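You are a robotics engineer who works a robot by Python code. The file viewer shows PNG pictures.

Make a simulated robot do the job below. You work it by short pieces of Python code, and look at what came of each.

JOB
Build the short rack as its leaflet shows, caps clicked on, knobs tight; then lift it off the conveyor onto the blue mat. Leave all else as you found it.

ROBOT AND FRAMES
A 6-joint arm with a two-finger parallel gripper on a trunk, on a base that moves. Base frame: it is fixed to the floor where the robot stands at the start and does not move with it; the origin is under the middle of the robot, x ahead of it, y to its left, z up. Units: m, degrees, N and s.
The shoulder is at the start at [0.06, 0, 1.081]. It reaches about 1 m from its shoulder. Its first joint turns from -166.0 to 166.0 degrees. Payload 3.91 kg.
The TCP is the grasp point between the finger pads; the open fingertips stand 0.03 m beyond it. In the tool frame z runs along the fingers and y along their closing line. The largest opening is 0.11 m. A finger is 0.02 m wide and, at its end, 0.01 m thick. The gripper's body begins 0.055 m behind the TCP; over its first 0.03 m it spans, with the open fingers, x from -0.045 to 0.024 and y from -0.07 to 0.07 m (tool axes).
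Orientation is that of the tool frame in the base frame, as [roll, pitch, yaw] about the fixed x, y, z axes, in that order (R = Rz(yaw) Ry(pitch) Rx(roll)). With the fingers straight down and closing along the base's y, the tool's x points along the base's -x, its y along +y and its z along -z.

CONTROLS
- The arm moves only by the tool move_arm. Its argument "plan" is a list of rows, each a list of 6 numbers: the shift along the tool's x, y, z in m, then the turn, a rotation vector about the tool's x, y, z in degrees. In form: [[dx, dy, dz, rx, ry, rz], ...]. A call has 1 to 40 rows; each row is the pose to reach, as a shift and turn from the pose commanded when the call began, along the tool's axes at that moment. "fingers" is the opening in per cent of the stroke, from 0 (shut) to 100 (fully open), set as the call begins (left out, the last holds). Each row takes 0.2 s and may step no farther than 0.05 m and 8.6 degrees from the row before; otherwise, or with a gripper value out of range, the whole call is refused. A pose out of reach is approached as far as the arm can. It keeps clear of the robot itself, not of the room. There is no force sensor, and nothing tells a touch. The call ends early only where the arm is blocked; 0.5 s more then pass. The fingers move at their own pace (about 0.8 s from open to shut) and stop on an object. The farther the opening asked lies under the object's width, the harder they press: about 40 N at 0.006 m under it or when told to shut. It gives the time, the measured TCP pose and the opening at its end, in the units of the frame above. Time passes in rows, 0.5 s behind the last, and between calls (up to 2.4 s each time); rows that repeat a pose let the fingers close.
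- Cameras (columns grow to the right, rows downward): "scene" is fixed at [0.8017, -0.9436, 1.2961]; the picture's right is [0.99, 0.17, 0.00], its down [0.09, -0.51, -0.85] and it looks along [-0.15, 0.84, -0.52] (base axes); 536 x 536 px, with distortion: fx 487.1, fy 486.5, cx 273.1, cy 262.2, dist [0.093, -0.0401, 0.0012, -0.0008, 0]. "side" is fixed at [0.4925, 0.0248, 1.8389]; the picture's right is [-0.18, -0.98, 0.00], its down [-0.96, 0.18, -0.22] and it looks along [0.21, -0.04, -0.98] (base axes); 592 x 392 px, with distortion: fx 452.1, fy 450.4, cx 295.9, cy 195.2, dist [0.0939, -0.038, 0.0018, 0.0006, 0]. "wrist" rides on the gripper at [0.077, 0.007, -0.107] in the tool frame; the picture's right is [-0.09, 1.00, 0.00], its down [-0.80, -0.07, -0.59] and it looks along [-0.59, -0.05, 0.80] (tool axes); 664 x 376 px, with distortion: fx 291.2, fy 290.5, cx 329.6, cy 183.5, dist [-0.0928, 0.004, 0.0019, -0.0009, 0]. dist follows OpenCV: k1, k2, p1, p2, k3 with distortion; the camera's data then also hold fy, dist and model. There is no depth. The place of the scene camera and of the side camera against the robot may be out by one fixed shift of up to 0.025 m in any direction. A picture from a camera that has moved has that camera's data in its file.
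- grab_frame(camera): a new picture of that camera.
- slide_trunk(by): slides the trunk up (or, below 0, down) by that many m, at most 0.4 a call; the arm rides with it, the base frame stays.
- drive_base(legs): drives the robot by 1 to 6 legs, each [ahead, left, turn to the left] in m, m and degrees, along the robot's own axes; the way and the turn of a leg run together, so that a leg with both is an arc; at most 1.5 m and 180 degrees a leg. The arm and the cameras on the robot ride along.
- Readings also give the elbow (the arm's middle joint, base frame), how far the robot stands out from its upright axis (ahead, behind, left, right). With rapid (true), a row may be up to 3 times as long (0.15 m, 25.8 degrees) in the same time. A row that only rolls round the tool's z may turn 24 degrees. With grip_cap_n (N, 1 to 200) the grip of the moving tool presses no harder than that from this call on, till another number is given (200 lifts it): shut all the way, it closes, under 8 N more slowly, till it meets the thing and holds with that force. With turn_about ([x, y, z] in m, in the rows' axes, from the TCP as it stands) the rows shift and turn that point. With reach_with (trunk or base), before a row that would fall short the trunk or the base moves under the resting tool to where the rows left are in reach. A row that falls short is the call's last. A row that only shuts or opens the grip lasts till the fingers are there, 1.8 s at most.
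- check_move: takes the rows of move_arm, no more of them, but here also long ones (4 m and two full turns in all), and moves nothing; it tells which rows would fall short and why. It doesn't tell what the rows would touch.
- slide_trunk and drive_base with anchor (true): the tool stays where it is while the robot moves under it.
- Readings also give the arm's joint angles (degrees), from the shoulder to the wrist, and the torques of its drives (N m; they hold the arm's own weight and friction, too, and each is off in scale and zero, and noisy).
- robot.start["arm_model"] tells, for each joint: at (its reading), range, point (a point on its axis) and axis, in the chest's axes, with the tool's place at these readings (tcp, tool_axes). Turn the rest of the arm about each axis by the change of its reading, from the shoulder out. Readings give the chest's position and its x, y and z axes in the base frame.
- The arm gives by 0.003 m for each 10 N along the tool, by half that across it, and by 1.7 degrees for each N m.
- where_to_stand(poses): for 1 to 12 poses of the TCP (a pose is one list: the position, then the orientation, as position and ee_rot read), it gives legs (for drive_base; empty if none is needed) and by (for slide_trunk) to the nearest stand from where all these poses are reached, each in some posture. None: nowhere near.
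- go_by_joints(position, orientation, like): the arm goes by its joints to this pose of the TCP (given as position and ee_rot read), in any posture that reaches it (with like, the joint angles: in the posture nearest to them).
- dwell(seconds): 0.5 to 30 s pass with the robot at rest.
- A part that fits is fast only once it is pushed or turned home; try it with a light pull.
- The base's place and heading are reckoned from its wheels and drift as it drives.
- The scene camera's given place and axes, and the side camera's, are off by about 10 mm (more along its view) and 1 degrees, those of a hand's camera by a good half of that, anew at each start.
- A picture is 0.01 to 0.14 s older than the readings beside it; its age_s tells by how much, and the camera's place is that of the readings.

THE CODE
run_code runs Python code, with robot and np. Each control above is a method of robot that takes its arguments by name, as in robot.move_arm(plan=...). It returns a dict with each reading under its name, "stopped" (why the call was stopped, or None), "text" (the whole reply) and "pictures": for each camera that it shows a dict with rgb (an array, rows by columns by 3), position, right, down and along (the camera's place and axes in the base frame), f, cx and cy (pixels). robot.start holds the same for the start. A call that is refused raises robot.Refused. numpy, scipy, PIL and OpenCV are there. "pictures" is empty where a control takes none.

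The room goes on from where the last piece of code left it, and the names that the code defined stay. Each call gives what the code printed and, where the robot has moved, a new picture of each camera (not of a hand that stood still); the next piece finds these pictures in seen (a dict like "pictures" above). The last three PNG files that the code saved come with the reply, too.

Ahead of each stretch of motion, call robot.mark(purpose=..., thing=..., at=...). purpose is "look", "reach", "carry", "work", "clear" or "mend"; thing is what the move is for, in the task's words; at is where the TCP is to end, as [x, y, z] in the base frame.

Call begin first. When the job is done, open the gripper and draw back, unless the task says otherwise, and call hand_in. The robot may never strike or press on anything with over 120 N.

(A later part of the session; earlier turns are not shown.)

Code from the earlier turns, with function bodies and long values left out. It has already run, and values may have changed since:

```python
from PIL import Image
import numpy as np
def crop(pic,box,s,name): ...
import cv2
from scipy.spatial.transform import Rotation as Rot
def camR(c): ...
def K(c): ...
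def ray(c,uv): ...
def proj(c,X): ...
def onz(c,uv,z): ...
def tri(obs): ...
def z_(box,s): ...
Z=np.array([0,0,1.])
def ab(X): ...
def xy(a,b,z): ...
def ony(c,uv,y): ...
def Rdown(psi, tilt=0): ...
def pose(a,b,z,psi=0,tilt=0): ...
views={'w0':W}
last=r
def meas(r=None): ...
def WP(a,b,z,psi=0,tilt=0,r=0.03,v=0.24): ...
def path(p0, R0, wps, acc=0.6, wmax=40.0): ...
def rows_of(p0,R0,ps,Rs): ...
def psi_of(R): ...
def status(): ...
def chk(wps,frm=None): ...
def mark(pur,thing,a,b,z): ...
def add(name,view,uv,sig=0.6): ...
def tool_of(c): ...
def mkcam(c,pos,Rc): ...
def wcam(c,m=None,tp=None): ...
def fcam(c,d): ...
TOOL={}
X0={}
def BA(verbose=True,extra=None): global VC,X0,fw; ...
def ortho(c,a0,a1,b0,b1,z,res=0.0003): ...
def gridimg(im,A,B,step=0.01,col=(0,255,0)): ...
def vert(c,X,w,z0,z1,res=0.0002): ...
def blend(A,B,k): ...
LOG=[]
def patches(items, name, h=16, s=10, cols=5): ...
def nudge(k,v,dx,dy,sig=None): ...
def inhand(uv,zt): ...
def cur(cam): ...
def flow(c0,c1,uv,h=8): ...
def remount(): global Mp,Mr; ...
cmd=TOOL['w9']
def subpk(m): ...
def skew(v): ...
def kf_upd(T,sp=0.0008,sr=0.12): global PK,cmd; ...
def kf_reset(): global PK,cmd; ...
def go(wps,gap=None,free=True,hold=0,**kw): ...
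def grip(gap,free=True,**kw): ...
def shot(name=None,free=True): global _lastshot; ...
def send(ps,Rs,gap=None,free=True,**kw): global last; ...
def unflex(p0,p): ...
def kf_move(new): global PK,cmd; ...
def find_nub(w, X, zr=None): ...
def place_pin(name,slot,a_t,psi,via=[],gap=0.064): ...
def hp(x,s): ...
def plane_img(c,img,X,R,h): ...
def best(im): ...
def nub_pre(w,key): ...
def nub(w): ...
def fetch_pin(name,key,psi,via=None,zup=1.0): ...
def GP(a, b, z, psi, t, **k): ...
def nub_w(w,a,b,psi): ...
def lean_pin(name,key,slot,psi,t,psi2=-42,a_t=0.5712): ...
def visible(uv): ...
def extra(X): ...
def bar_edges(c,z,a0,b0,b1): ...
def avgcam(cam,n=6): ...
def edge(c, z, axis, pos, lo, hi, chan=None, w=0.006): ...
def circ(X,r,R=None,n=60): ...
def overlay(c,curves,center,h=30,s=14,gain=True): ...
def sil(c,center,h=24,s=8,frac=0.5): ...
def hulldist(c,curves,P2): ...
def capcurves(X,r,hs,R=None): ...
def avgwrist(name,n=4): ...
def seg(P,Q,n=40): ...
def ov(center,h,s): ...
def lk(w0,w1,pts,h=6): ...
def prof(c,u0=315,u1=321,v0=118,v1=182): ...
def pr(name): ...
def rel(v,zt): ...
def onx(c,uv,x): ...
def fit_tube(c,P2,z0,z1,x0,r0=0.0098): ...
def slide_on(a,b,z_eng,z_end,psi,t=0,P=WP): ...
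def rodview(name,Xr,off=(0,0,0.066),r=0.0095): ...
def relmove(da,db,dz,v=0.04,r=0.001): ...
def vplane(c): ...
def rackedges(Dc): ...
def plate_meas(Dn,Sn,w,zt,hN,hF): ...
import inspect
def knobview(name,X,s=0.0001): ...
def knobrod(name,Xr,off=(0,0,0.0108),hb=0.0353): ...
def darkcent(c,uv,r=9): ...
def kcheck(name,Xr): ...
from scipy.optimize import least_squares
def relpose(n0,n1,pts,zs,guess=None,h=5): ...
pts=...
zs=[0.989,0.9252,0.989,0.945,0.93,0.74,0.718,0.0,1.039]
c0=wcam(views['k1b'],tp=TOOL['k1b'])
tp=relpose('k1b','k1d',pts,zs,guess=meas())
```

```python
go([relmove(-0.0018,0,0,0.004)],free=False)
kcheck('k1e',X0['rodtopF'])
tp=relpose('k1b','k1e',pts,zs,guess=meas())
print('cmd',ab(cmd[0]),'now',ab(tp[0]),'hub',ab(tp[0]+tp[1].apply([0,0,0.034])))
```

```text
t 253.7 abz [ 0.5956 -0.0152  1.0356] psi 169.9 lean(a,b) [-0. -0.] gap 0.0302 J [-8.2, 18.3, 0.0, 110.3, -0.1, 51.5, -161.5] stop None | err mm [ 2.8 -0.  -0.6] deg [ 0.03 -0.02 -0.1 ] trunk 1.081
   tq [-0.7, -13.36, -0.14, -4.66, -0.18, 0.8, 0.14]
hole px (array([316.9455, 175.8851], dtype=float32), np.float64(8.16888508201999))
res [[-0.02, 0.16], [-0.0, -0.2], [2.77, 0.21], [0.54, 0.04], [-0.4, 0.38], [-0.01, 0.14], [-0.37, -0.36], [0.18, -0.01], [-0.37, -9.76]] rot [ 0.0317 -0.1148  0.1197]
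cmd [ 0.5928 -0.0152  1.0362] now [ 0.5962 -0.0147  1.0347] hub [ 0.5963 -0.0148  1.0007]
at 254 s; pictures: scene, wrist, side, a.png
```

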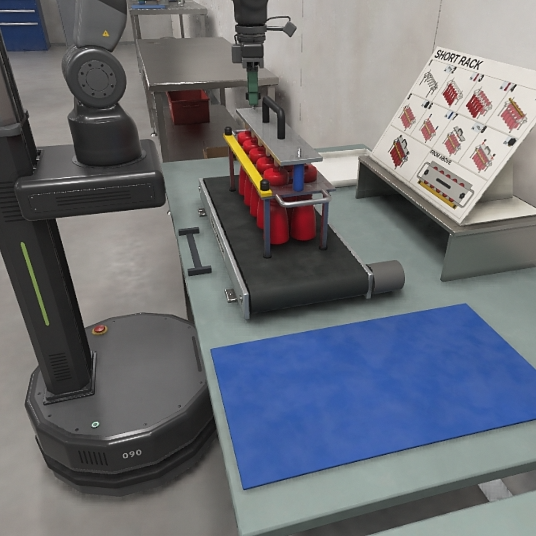

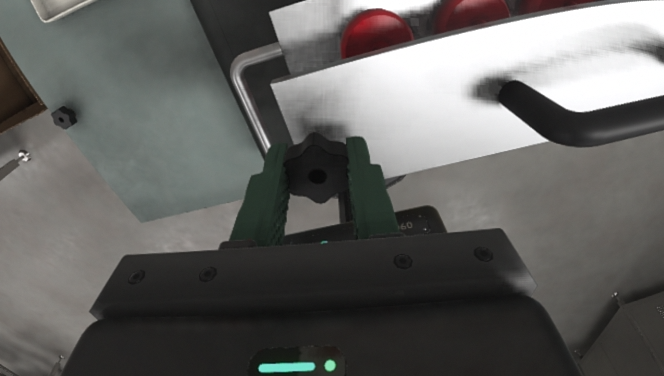

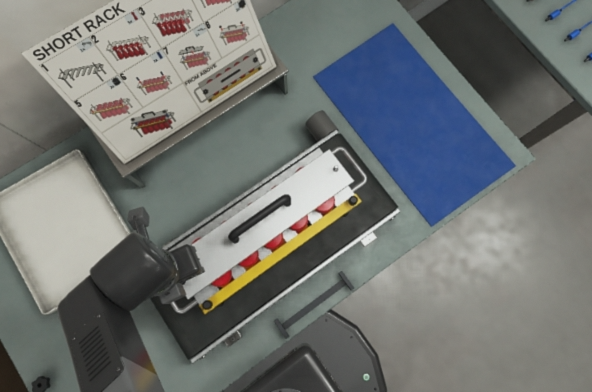

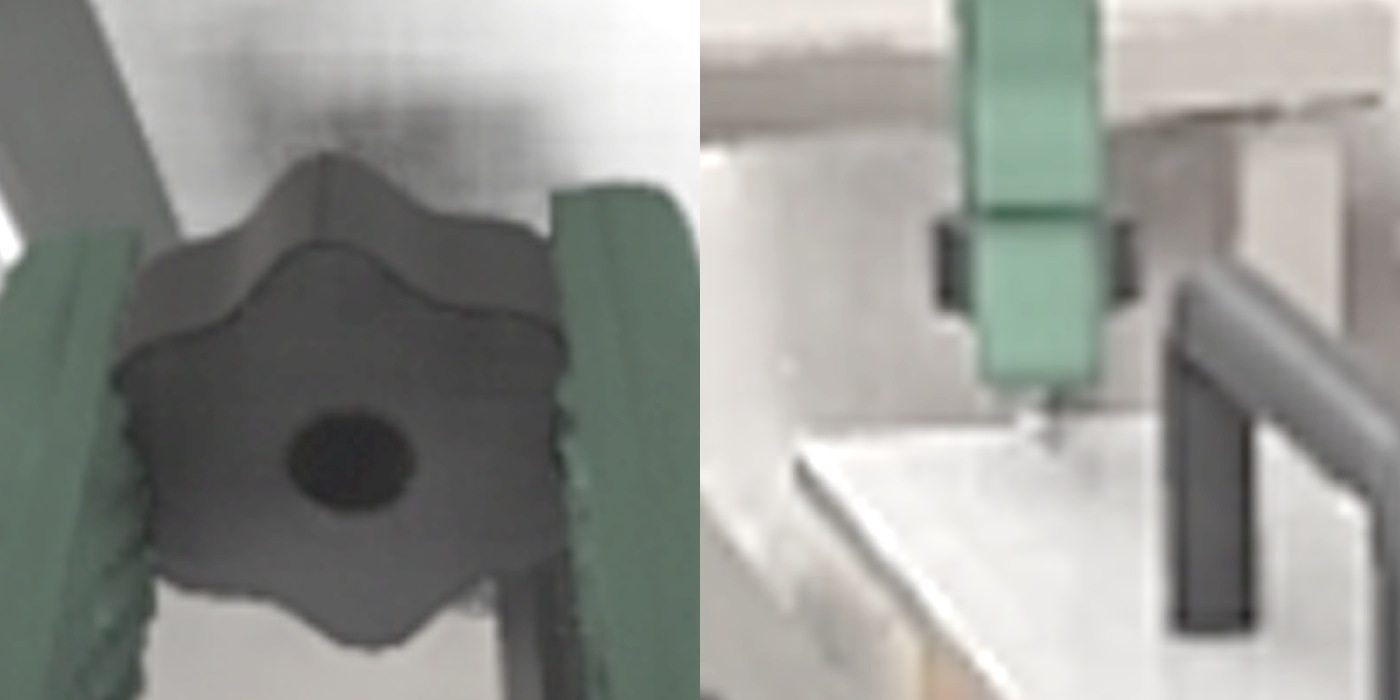

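```python
cmd=(xy(0.5955,-0.015,1.0354),cmd[1])
mark('carry','first star knob',0.5968,-0.015,1.026)
go([relmove(0.0013,0,-0.002,0.01),relmove(0.0013,0,-0.009,0.012)],free=False)
kcheck('k1f',X0['rodtopF'])
pts2=[pts[i] for i in (0,1,3,4,5,6,7)]; zs2=[zs[i] for i in (0,1,3,4,5,6,7)]
tp=relpose('k1b','k1f',pts2,zs2,guess=meas())
print('cmd',ab(cmd[0]),'now',ab(tp[0]),'hub',ab(tp[0]+tp[1].apply([0,0,0.034])))
```

```text
t 254.9 abz [ 0.5964 -0.0163  1.0269] psi 169.9 lean(a,b) [0.  0.1] gap 0.0303 J [-8.1, 19.3, 0.0, 110.8, 0.0, 49.9, -161.6] stop None | err mm [-0.4 -1.3  0.5] deg [ 0.13 -0.04 -0.1 ] trunk 1.081
   tq [-0.32, -12.3, -0.61, -5.3, -0.61, 0.71, 0.15]
hole px (array([317.0175, 175.7729], dtype=float32), np.float64(8.20927348889501))
res [[-0.03, -0.09], [-0.13, -0.11], [0.23, 0.74], [-0.17, -0.19], [0.21, 0.32], [0.18, -0.07], [-0.23, -0.04]] rot [-0.0654 -0.0461  0.1212]
cmd [ 0.5968 -0.015   1.0264] now [ 0.5971 -0.0155  1.0275] hub [ 0.5971 -0.0155  0.9935]
at 255 s; pictures: scene, wrist, side, a.png
```

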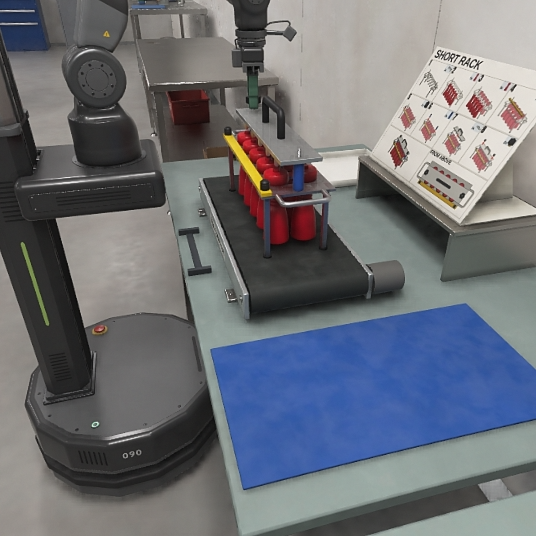

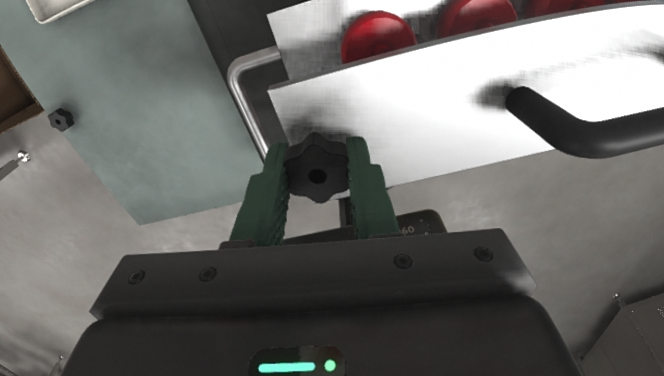

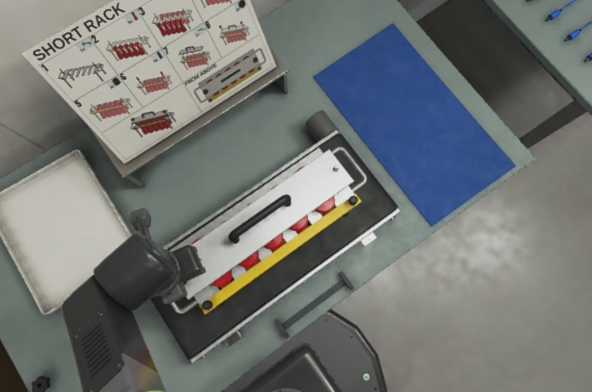

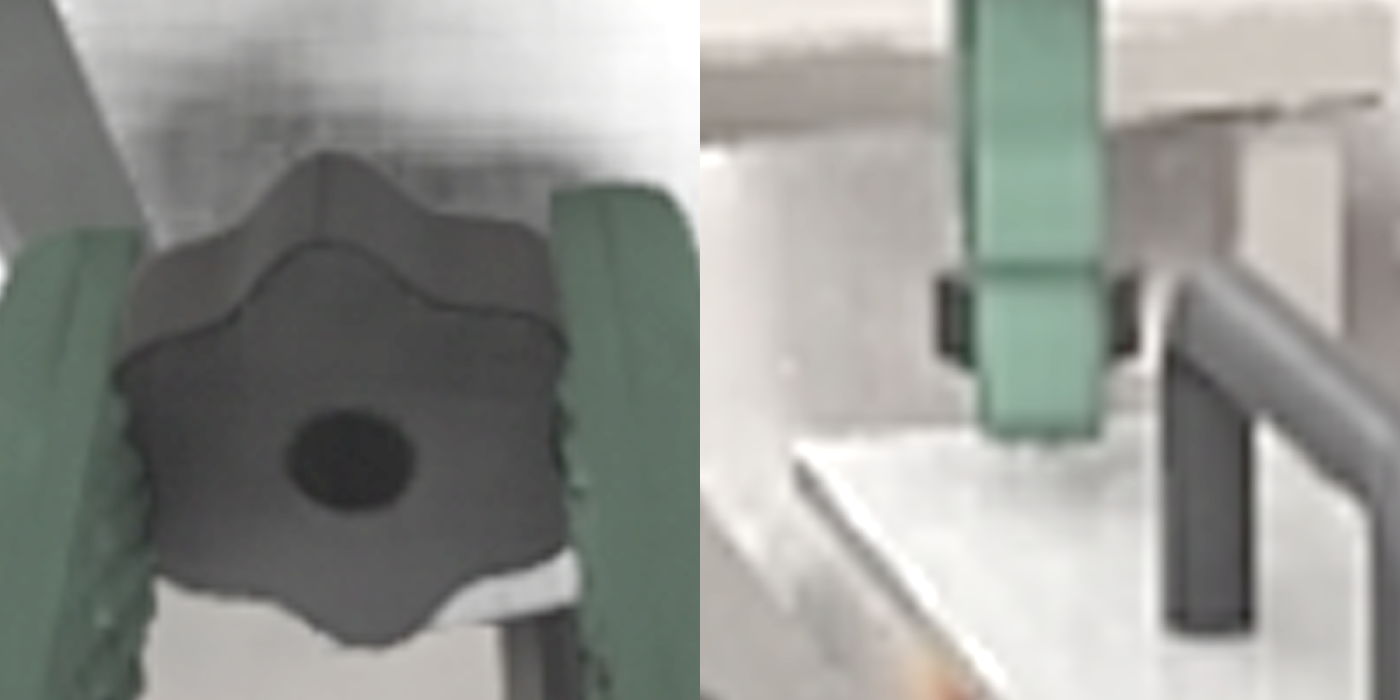

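```python
mark('work','first star knob',0.5975,-0.0153,1.023)
go([relmove(0.0007,-0.0003,-0.003,0.01)],free=False)
kcheck('k1h',X0['rodtopF'])
tp=relpose('k1b','k1h',pts2,zs2,guess=meas())
print('cmd',ab(cmd[0]),'now',ab(tp[0]),'hub',ab(tp[0]+tp[1].apply([0,0,0.034])))
```

```text
t 255.6 abz [ 0.5964 -0.0163  1.0269] psi 169.9 lean(a,b) [0.  0.1] gap 0.0302 J [-8.0, 19.4, 0.0, 110.7, 0.0, 49.9, -161.7] stop None | err mm [-1.1 -1.   3.5] deg [ 0.13 -0.04 -0.1 ] trunk 1.0806
   tq [0.93, -9.08, -0.65, -3.92, -0.63, -0.05, 0.1]
hole px (array([317.0099, 175.7257], dtype=float32), np.float64(8.214421603435753))
res [[0.08, 0.03], [0.02, -0.3], [0.01, 0.44], [-0.33, -0.26], [0.15, 0.25], [0.07, 0.05], [-0.07, -0.09]] rot [-0.1231  0.0151  0.0822]
cmd [ 0.5975 -0.0153  1.0234] now [ 0.5971 -0.0154  1.0273] hub [ 0.5971 -0.0154  0.9933]
at 256 s; pictures: scene, wrist, side, a.png
```

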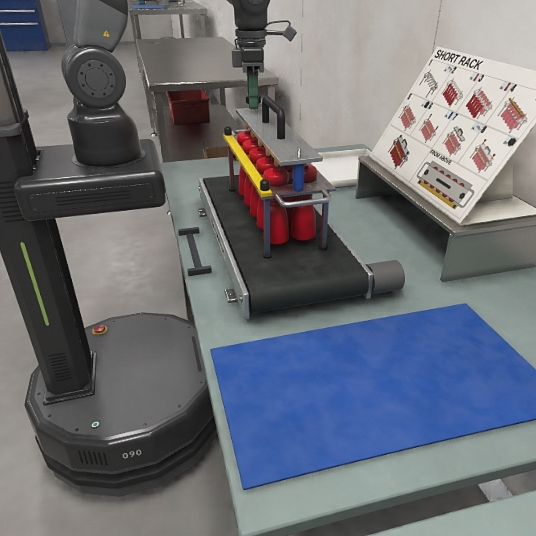

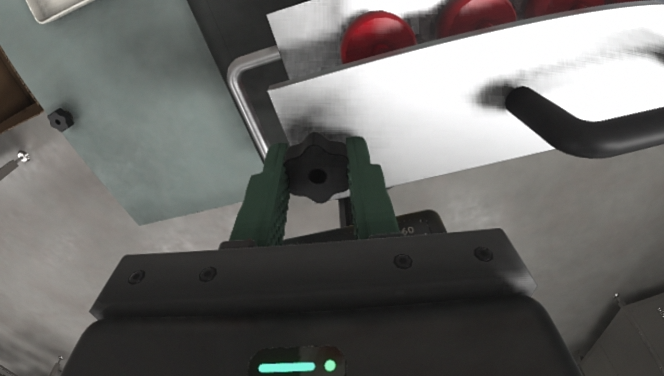

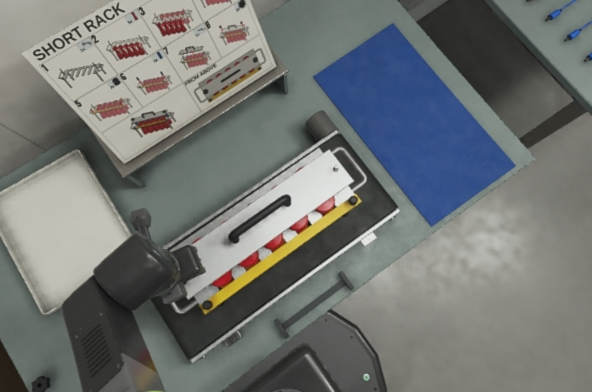

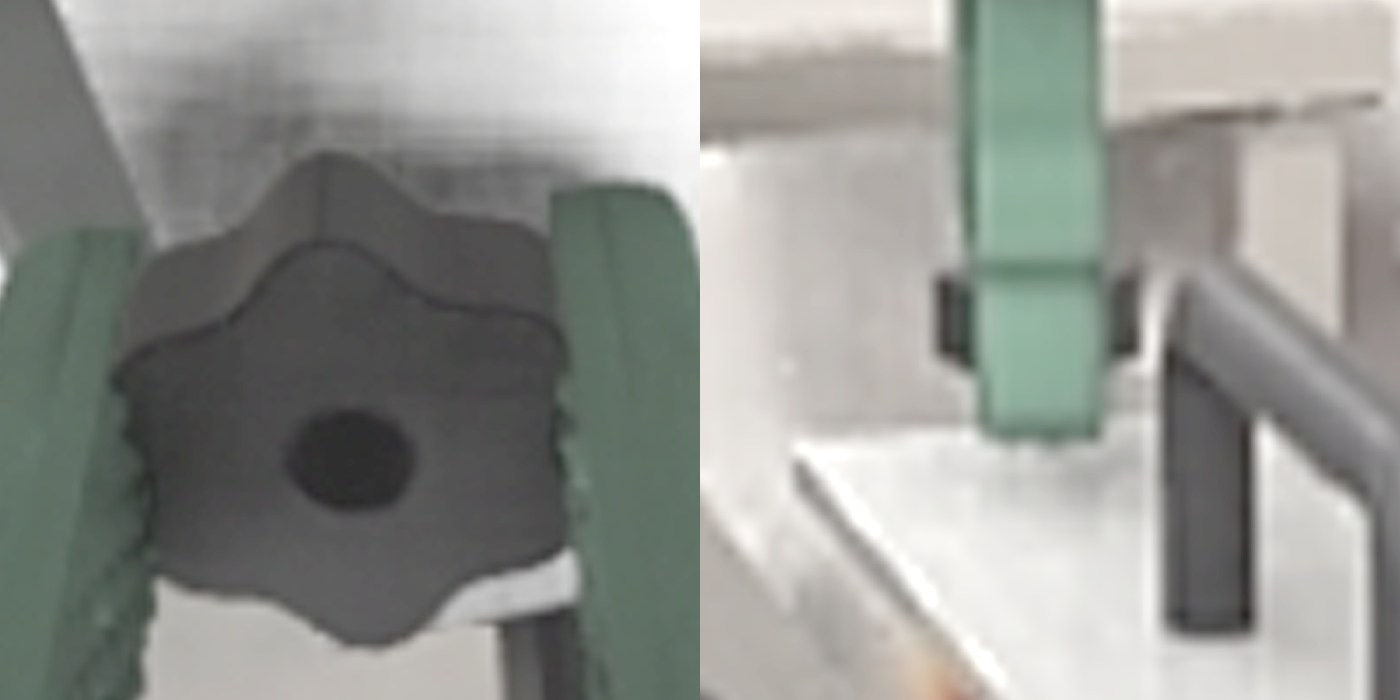

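```python
def roll(deg,step=20,dz=0.0,**kw):
    n=int(np.ceil(abs(deg)/step))+(1 if abs(deg)>2*step else 0)
    if n>2:
        w_=np.ones(n); w_[0]=w_[-1]=0.5
    else: w_=np.ones(n)
    s=np.cumsum(w_)/w_.sum()
    return send([cmd[0]+Z*dz*t for t in s],[cmd[1]*Rot.from_rotvec([0,0,np.radians(deg*t)]) for t in s],free=False,**kw)
def kst(name):
    w=avgwrist(name); print('hole px',darkcent(w,(317,176),13),'z',ab(meas()[0]),'J6',last['joint angles'][-1],'tq6',last['joint torques'][-1],'gap',last['finger_gap'])
    Sn=avgcam('scene',6); crop(Sn,(225,70,345,200),6,'b.png'); Image.fromarray(overlay(w,[],np.array([317.,160.]),50,7)).save('a.png')
roll(180); kst('k1i')
```

```text
t 258.0 abz [ 0.597  -0.0169  1.0263] psi -9.6 lean(a,b) [0.  0.1] gap 0.0302 J [-8.0, 19.6, 0.0, 110.6, 0.1, 49.8, 17.6] stop None | err mm [-0.5 -1.6  2.9] deg [ 0.13 -0.04  0.4 ] trunk 1.0805
   tq [-0.35, -10.29, -0.63, -3.34, -0.08, 0.21, 0.11]
hole px (array([317.1604, 176.0678], dtype=float32), np.float64(8.109611990764671)) z [ 0.597  -0.0169  1.0263] J6 17.6 tq6 0.11 gap 0.0302
at 258 s; pictures: scene, wrist, side, b.png, a.png
```

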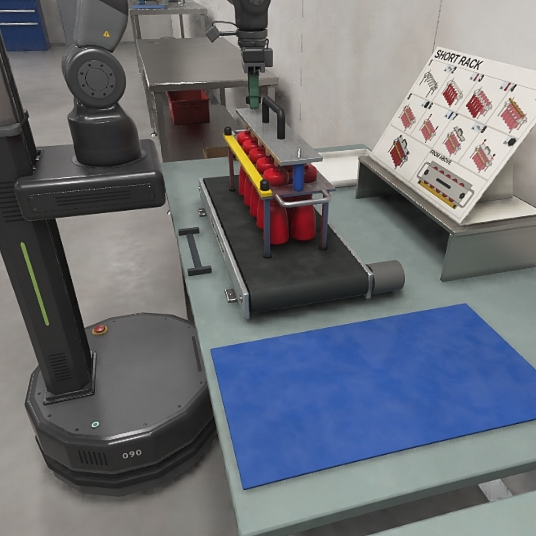

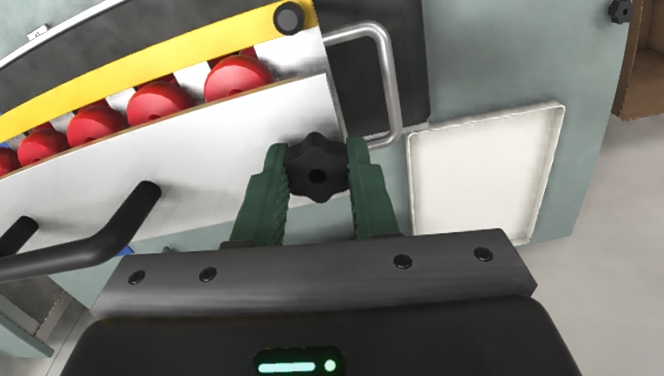

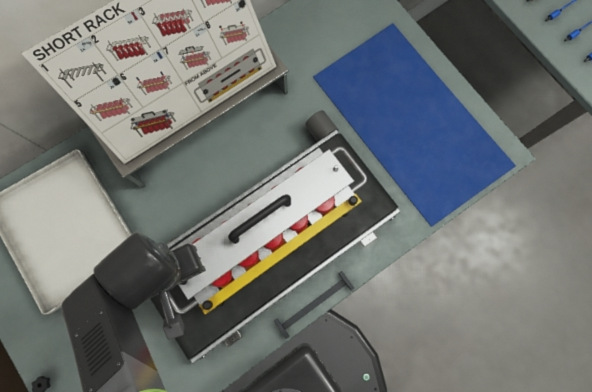

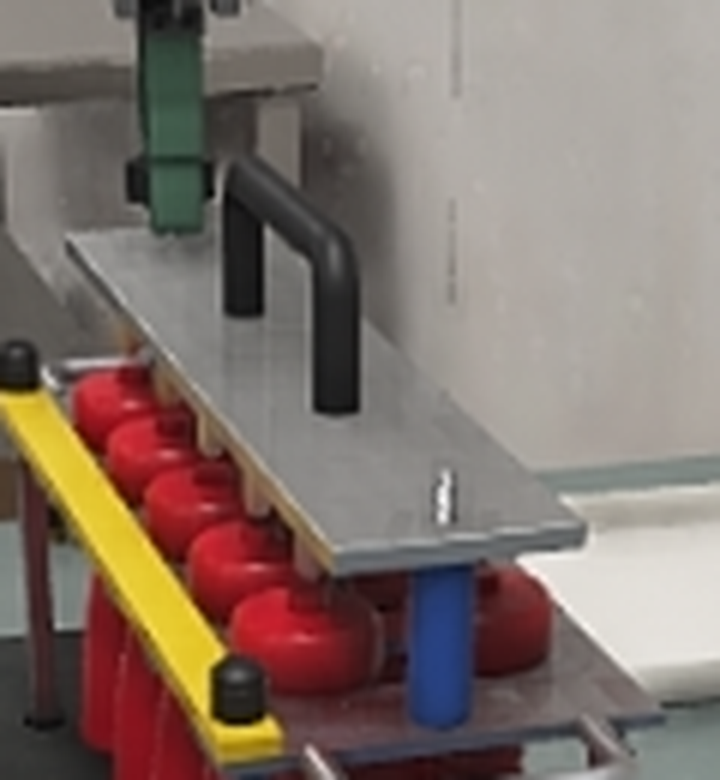

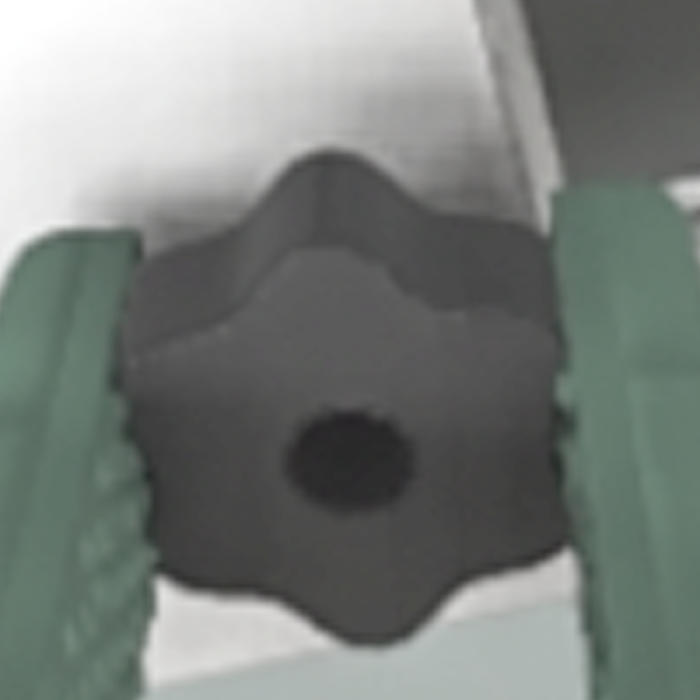

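```python
def screw(steps,lim=0.45):
    for d in steps:
        roll(d)
        lag=(meas()[1].inv()*cmd[1]).as_rotvec(degrees=True)[2]
        print('   lag %.1f'%lag)
        if abs(last['joint torques'][-1]-0.12)>lim or last['finger_gap']>0.0312: return True
    return False
print(screw([90,58])); kst('k1j')
```

```text
t 259.5 abz [ 0.5972 -0.0162  1.0276] psi -99.9 lean(a,b) [ 0.1 -0. ] gap 0.0302 J [-7.9, 19.5, 0.0, 110.8, -0.1, 49.6, 108.0] stop None | err mm [-0.3 -0.9  4.2] deg [ 0.01 -0.12  0.1 ] trunk 1.0804
   tq [-0.27, -11.61, -0.7, -4.0, -0.07, 0.34, 0.07]
   lag 0.1
t 260.6 abz [ 0.5959 -0.0161  1.0254] psi -157.8 lean(a,b) [ 0.2 -0.1] gap 0.0302 J [-8.1, 19.4, 0.0, 111.0, -0.2, 49.5, 166.3] stop None | err mm [-1.6 -0.8  2. ] deg [-0.12 -0.19  0.2 ] trunk 1.0804
   tq [0.23, -11.32, -0.55, -3.81, -0.19, 0.39, 0.14]
   lag 0.2
False
hole px (array([317.5734, 175.4261], dtype=float32), np.float64(8.5085606737524)) z [ 0.5959 -0.0161  1.0254] J6 166.3 tq6 0.14 gap 0.0302
at 261 s; pictures: scene, wrist, side, b.png, a.png
```

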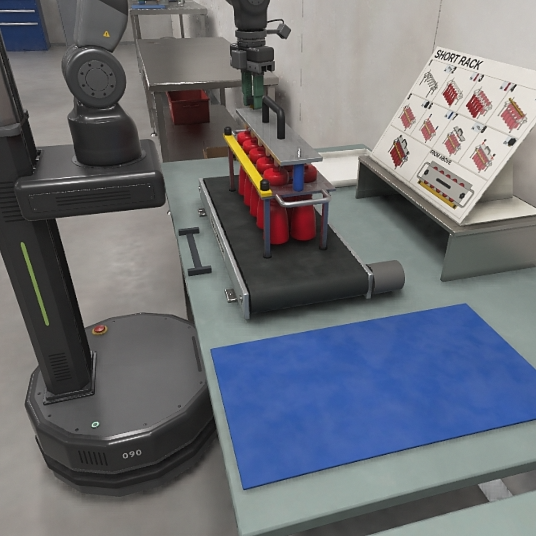

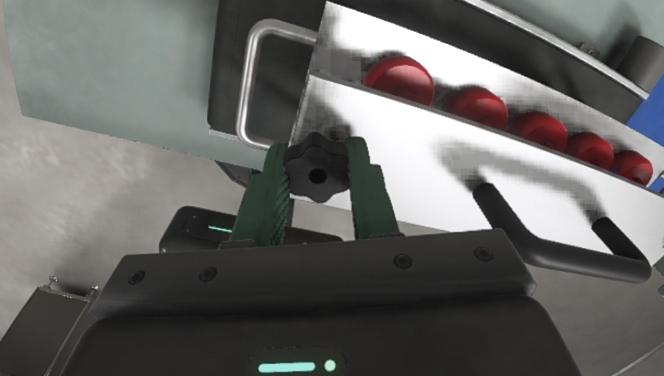

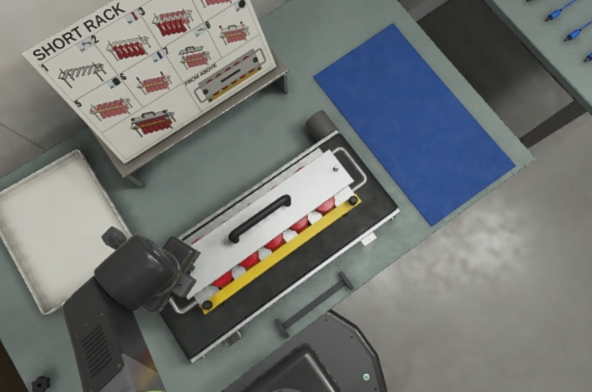

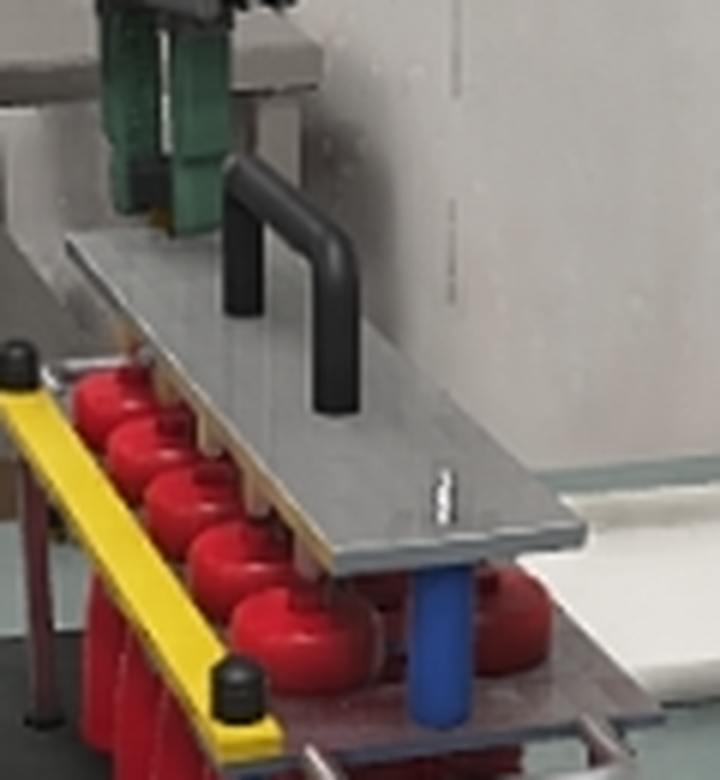

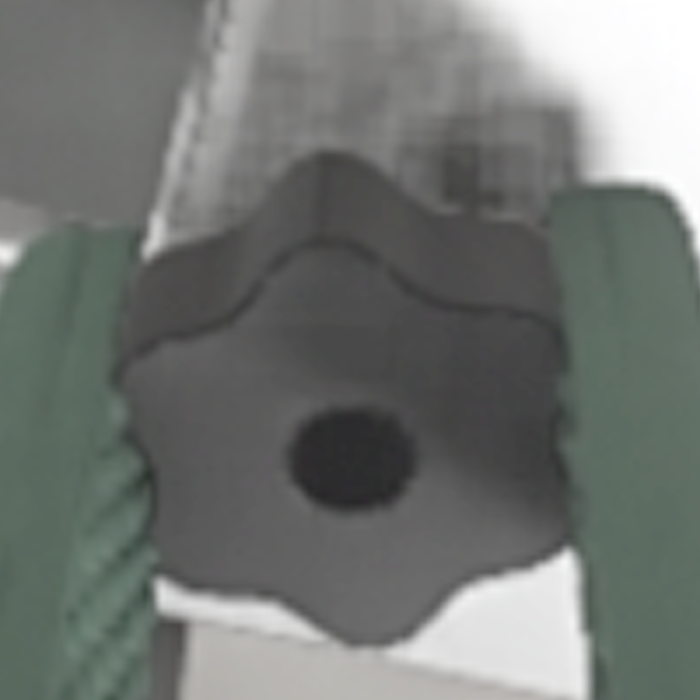

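```python
def roll(deg,step=20,dz=0.0,gap=None,pre=0,**kw):
    n=int(np.ceil(abs(deg)/step))+(1 if abs(deg)>2*step else 0)
    w_=np.ones(n)
    if n>2: w_[0]=w_[-1]=0.5
    s=np.r_[np.zeros(pre),np.cumsum(w_)/w_.sum()]
    return send([cmd[0]+Z*dz*t for t in s],[cmd[1]*Rot.from_rotvec([0,0,np.radians(deg*t)]) for t in s],gap,free=False,**kw)
roll(-300,step=23.5,gap=0.045,pre=1)
w=avgwrist('k1k'); print('hole px',darkcent(w,(317,178),13))
Sn=avgcam('scene',10); Image.fromarray(np.hstack([overlay(w,[],np.array([317.,160.]),50,7),overlay(Sn,[np.vstack([circ(xy(0.5975,-0.0153,0.9885),0.007),circ(xy(0.5975,-0.0153,1.0125),0.017)])],proj(Sn,X0['rodtopF'])[0],25,14)])).save('a.png')
```

```text
t 264.5 abz [ 0.5976 -0.0163  1.0241] psi 142.2 lean(a,b) [-0. -0.] gap 0.0452 J [-8.0, 19.8, 0.0, 110.9, 0.1, 49.3, -134.0] stop None | err mm [ 0.1 -1.   0.7] deg [ 0.03 -0.02  0.2 ] trunk 1.0802
   tq [-0.26, -14.83, -0.3, -5.99, -0.74, -0.02, 0.16]
hole px (array([316.9619, 180.1162], dtype=float32), np.float64(8.270238013125258))
at 265 s; pictures: scene, wrist, side, a.png
```

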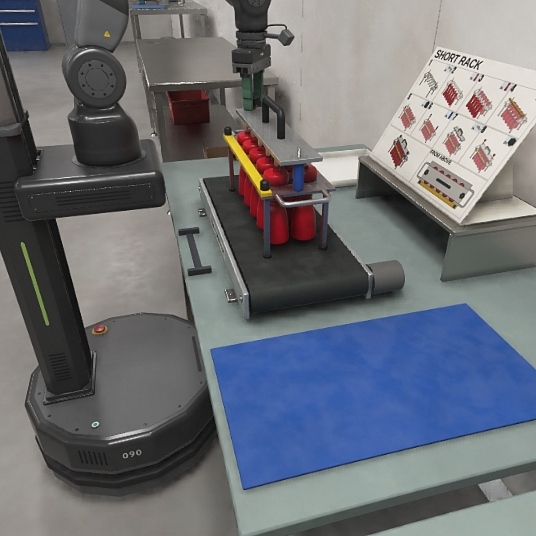

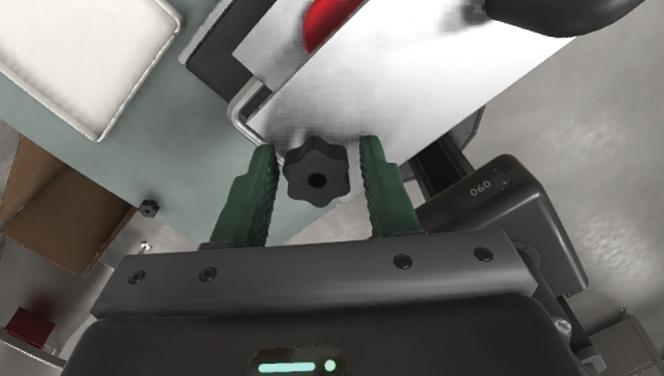

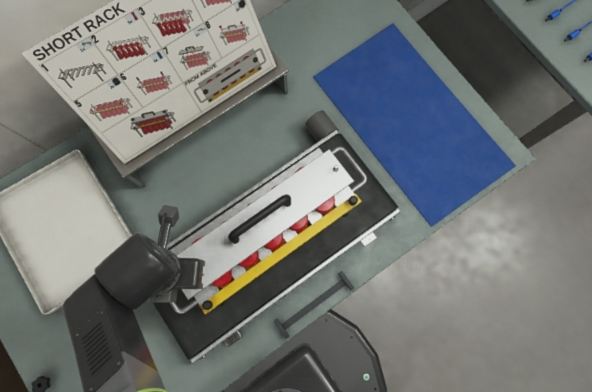

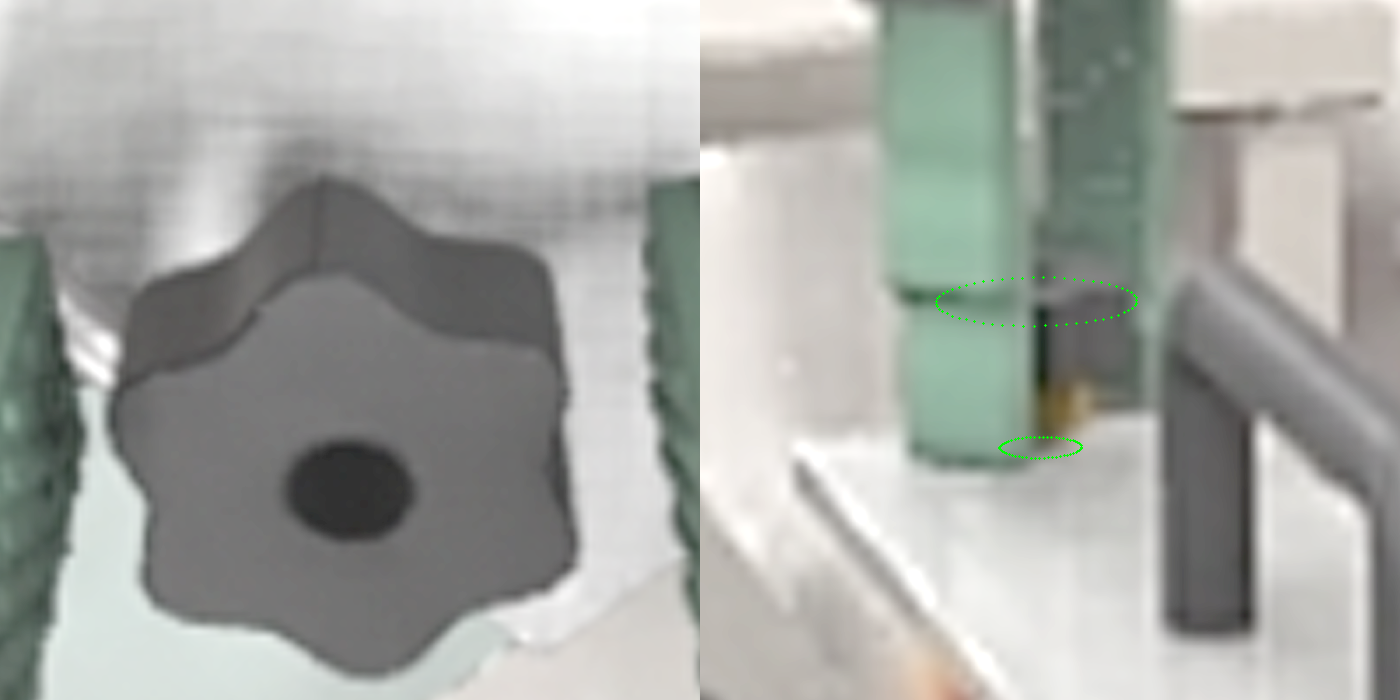

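```python
def screw(steps,lim=0.4,close=True):
    for i,d in enumerate(steps):
        if i==0 and close: roll(d,gap=0.022,pre=1)
        else: roll(d)
        lag=(meas()[1].inv()*cmd[1]).as_rotvec(degrees=True)[2]
        print('   lag %.1f'%lag)
        if abs(last['joint torques'][-1]-0.12)>lim or last['finger_gap']>0.0312: return True
    return False
print(screw([100,100,100])); kst('k1l')
```

```text
t 266.7 abz [ 0.598  -0.0154  1.0261] psi 42.2 lean(a,b) [ 0. -0.] gap 0.0302 J [-8.0, 19.7, 0.0, 110.8, 0.1, 49.3, -34.0] stop None | err mm [ 0.5 -0.1  2.7] deg [ 0.03 -0.02  0.2 ] trunk 1.0802
   tq [0.73, -12.73, -0.58, -5.38, -0.66, 0.64, 0.15]
   lag 0.2
t 268.3 abz [ 0.5982 -0.0169  1.0249] psi -57.9 lean(a,b) [0.1 0.1] gap 0.0302 J [-8.0, 19.8, 0.0, 110.9, -0.1, 49.2, 66.2] stop None | err mm [ 0.7 -1.6  1.5] deg [ 0.08 -0.11  0.1 ] trunk 1.0802
   tq [0.18, -13.82, -0.62, -5.09, -0.17, 0.47, 0.2]
   lag 0.1
t 269.9 abz [ 0.5964 -0.0163  1.0249] psi -158.1 lean(a,b) [ 0.1 -0.1] gap 0.0304 J [-8.1, 19.8, 0.0, 111.0, -0.2, 49.2, 166.5] stop None | err mm [-1.1 -1.   1.5] deg [-0.03 -0.15 -0.1 ] trunk 1.0802
   tq [0.24, -15.08, -0.41, -6.95, -0.81, -0.15, 0.21]
   lag -0.1
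False
hole px (array([319.0897, 176.1525], dtype=float32), np.float64(9.211377694778708)) z [ 0.5964 -0.0163  1.0249] J6 166.5 tq6 0.21 gap 0.0304
at 270 s; pictures: scene, wrist, side, b.png, a.png
```

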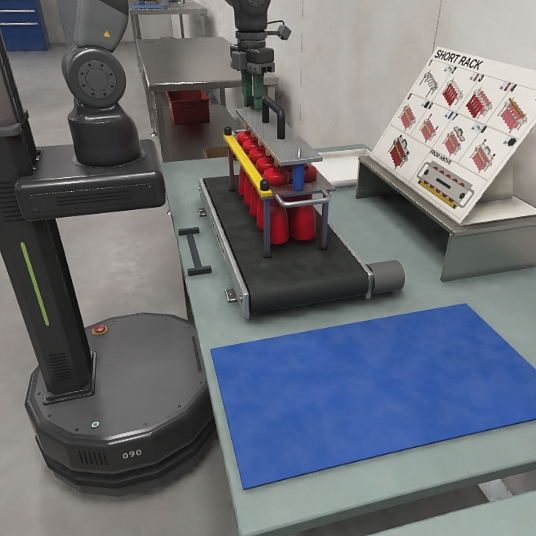

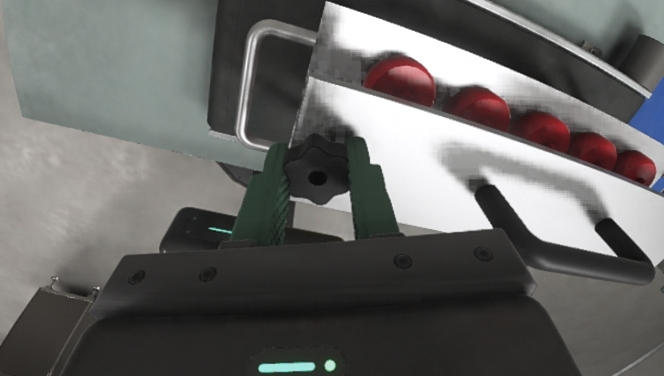

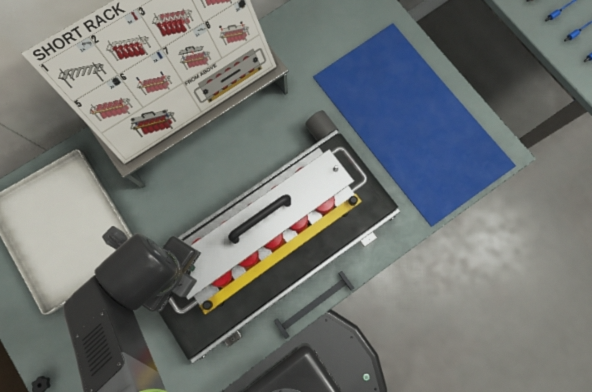

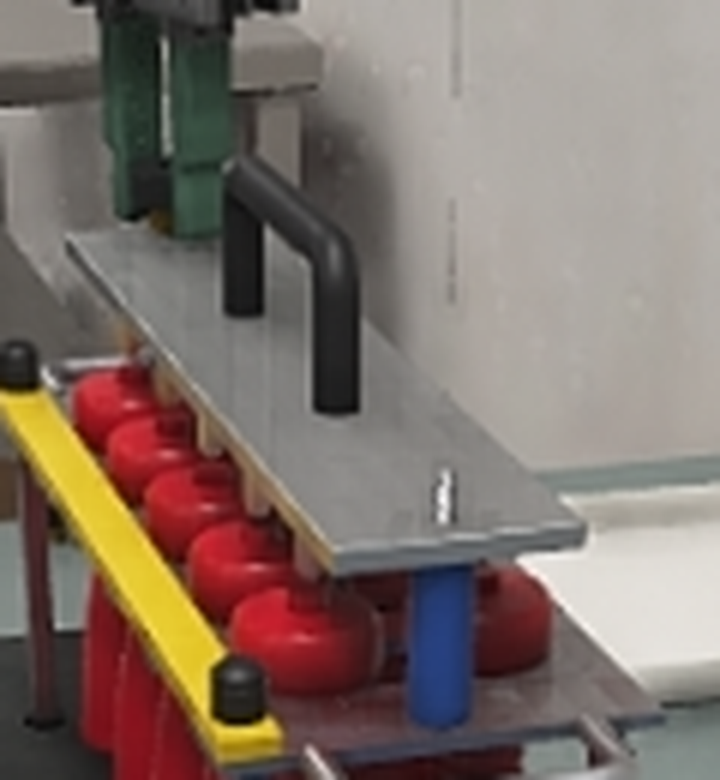

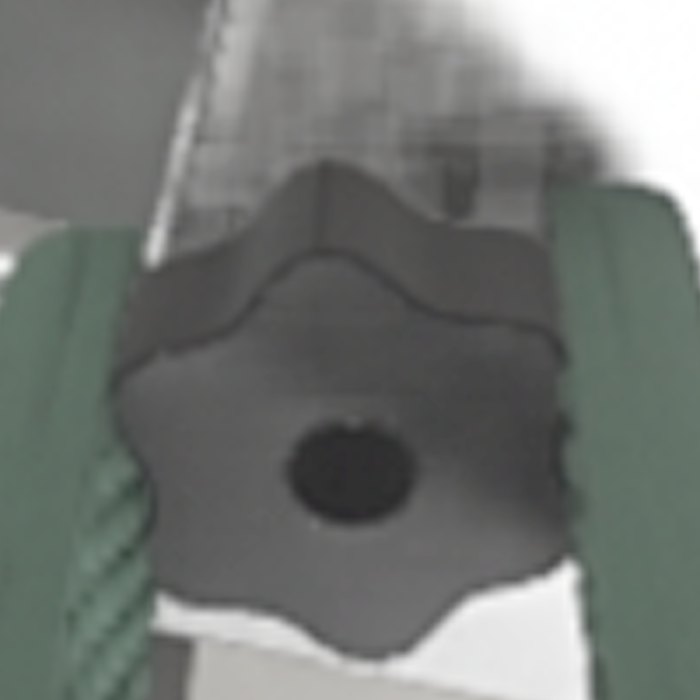

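```python
roll(-300,step=23.5,gap=0.045,pre=1)
w=avgwrist('k1m'); print('hole px',darkcent(w,(317,178),12),darkcent(views['k1k'],(317,180),12))
print(lk(views['k1k'],views['k1m'],[(235,55),(229,108),(148,209),(100,138),(180,62),(490,12)]))
Sn=avgcam('scene',10); Image.fromarray(np.hstack([overlay(w,[],np.array([317.,160.]),50,7),overlay(Sn,[np.vstack([circ(xy(0.5975,-0.0153,0.9885),0.007),circ(xy(0.5975,-0.0153,1.0125),0.017)])],proj(Sn,X0['rodtopF'])[0],25,14)])).save('a.png')
```

```text
t 273.8 abz [ 0.5958 -0.0156  1.0244] psi 142.1 lean(a,b) [-0.3 -0. ] gap 0.045 J [-8.1, 19.9, 0.0, 110.9, -0.1, 49.4, -133.7] stop None | err mm [-1.7 -0.3  1. ] deg [-0.01  0.26  0.1 ] trunk 1.0802
   tq [0.11, -14.5, -0.15, -6.38, -0.7, -0.08, 0.14]
hole px (array([317.1806, 178.4162], dtype=float32), np.float64(8.280755552046491)) (array([316.9627, 180.1168], dtype=float32), np.float64(8.261814341809952))
[[-0.71 -0.6 ]
 [-0.77 -0.47]
 [-1.03  0.25]
 [-1.58  0.41]
 [-0.94 -0.33]
 [ 0.86 -1.2 ]]
at 274 s; pictures: scene, wrist, side, a.png
```

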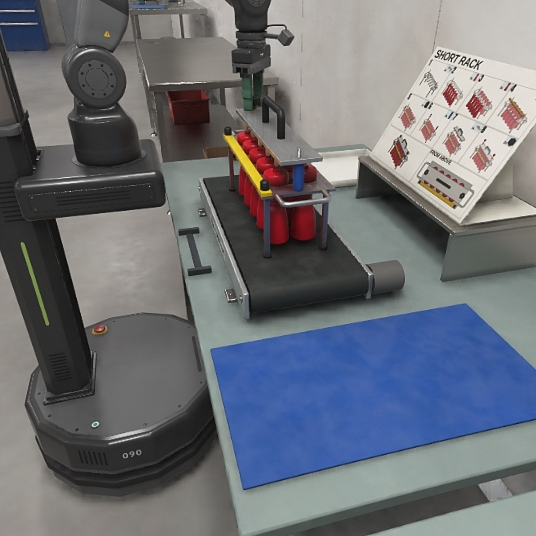

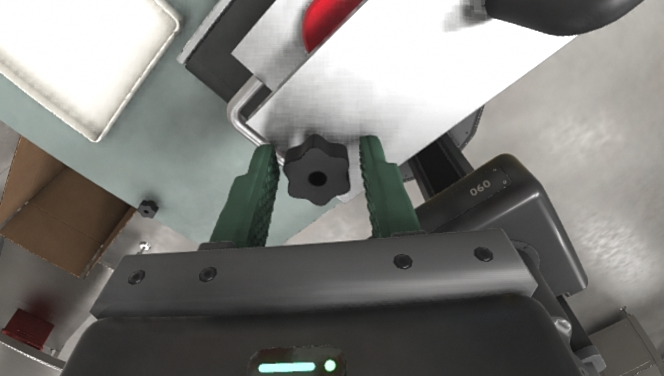

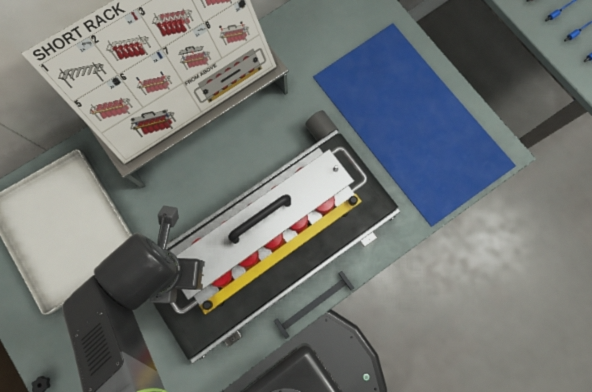

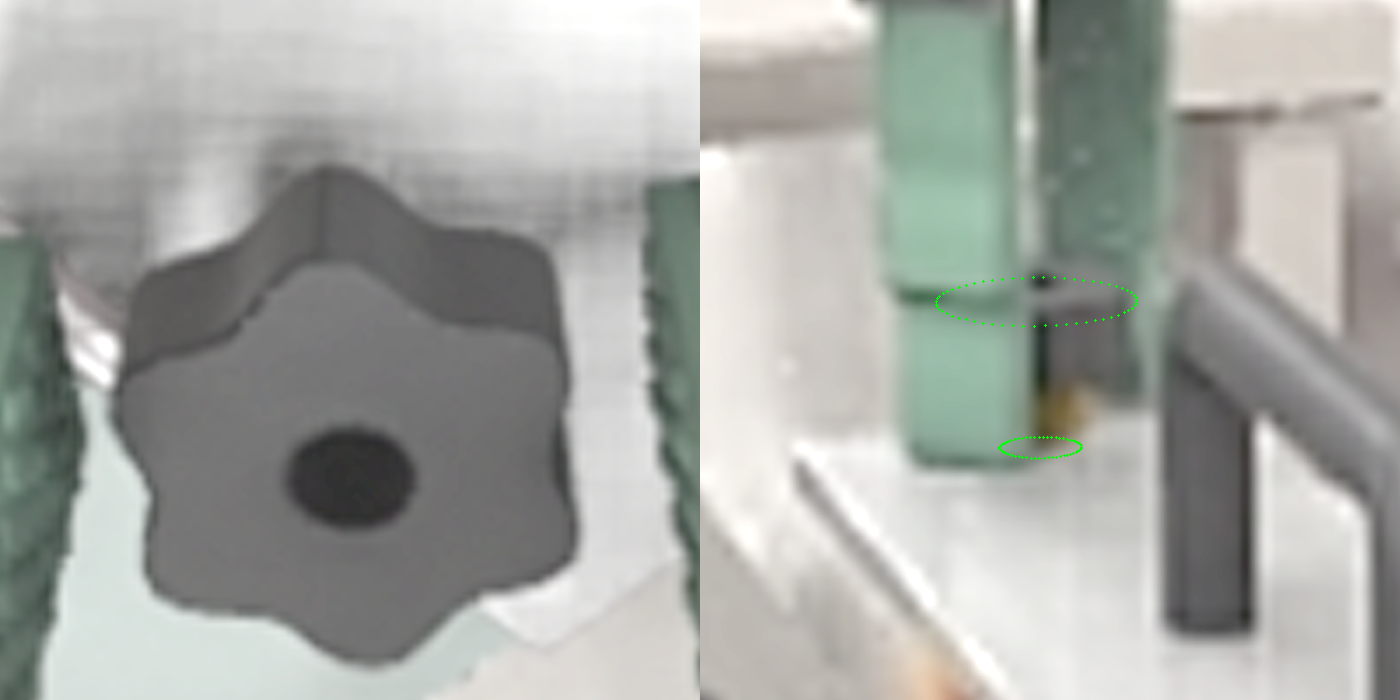

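```python
print(screw([75,75,75,75])); kst('k1n')
```

```text
t 275.8 abz [ 0.5978 -0.0163  1.0243] psi 66.9 lean(a,b) [-0.2  0.2] gap 0.0305 J [-7.9, 19.8, 0.0, 110.9, 0.3, 49.4, -59.0] stop None | err mm [ 0.3 -1.   0.9] deg [ 0.24  0.21 -0.1 ] trunk 1.0802
   tq [0.76, -14.13, -0.46, -5.66, -0.77, 0.84, 0.04]
   lag -0.1
t 277.1 abz [ 0.598  -0.0165  1.024 ] psi -7.9 lean(a,b) [0.1 0.1] gap 0.0305 J [-8.0, 19.8, 0.0, 111.0, 0.1, 49.1, 16.0] stop None | err mm [ 0.5 -1.2  0.6] deg [ 0.11 -0.14  0.1 ] trunk 1.0801
   tq [-0.33, -14.6, -0.63, -5.55, -0.4, 0.46, 0.1]
   lag 0.1
t 278.4 abz [ 0.5967 -0.0159  1.0234] psi -83.0 lean(a,b) [ 0.2 -0.1] gap 0.0305 J [-8.0, 19.8, 0.0, 111.1, -0.1, 48.9, 91.2] stop None | err mm [-0.8 -0.6 -0. ] deg [-0.05 -0.23  0.  ] trunk 1.0802
   tq [0.85, -15.21, -0.42, -5.48, -0.84, 0.67, 0.11]
   lag 0.0
t 279.7 abz [ 0.5965 -0.0158  1.0232] psi -158.0 lean(a,b) [ 0.  -0.3] gap 0.0305 J [-8.1, 19.9, 0.0, 111.0, -0.2, 49.1, 166.5] stop None | err mm [-1.  -0.5 -0.2] deg [-0.29 -0.04  0.  ] trunk 1.0802
   tq [0.12, -15.01, -0.42, -8.05, -0.92, -0.44, 0.09]
   lag 0.0
False
hole px (array([319.0964, 176.4732], dtype=float32), np.float64(9.14553968810822)) z [ 0.5965 -0.0158  1.0232] J6 166.5 tq6 0.09 gap 0.0305
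at 280 s; pictures: scene, wrist, side, b.png, a.png
```

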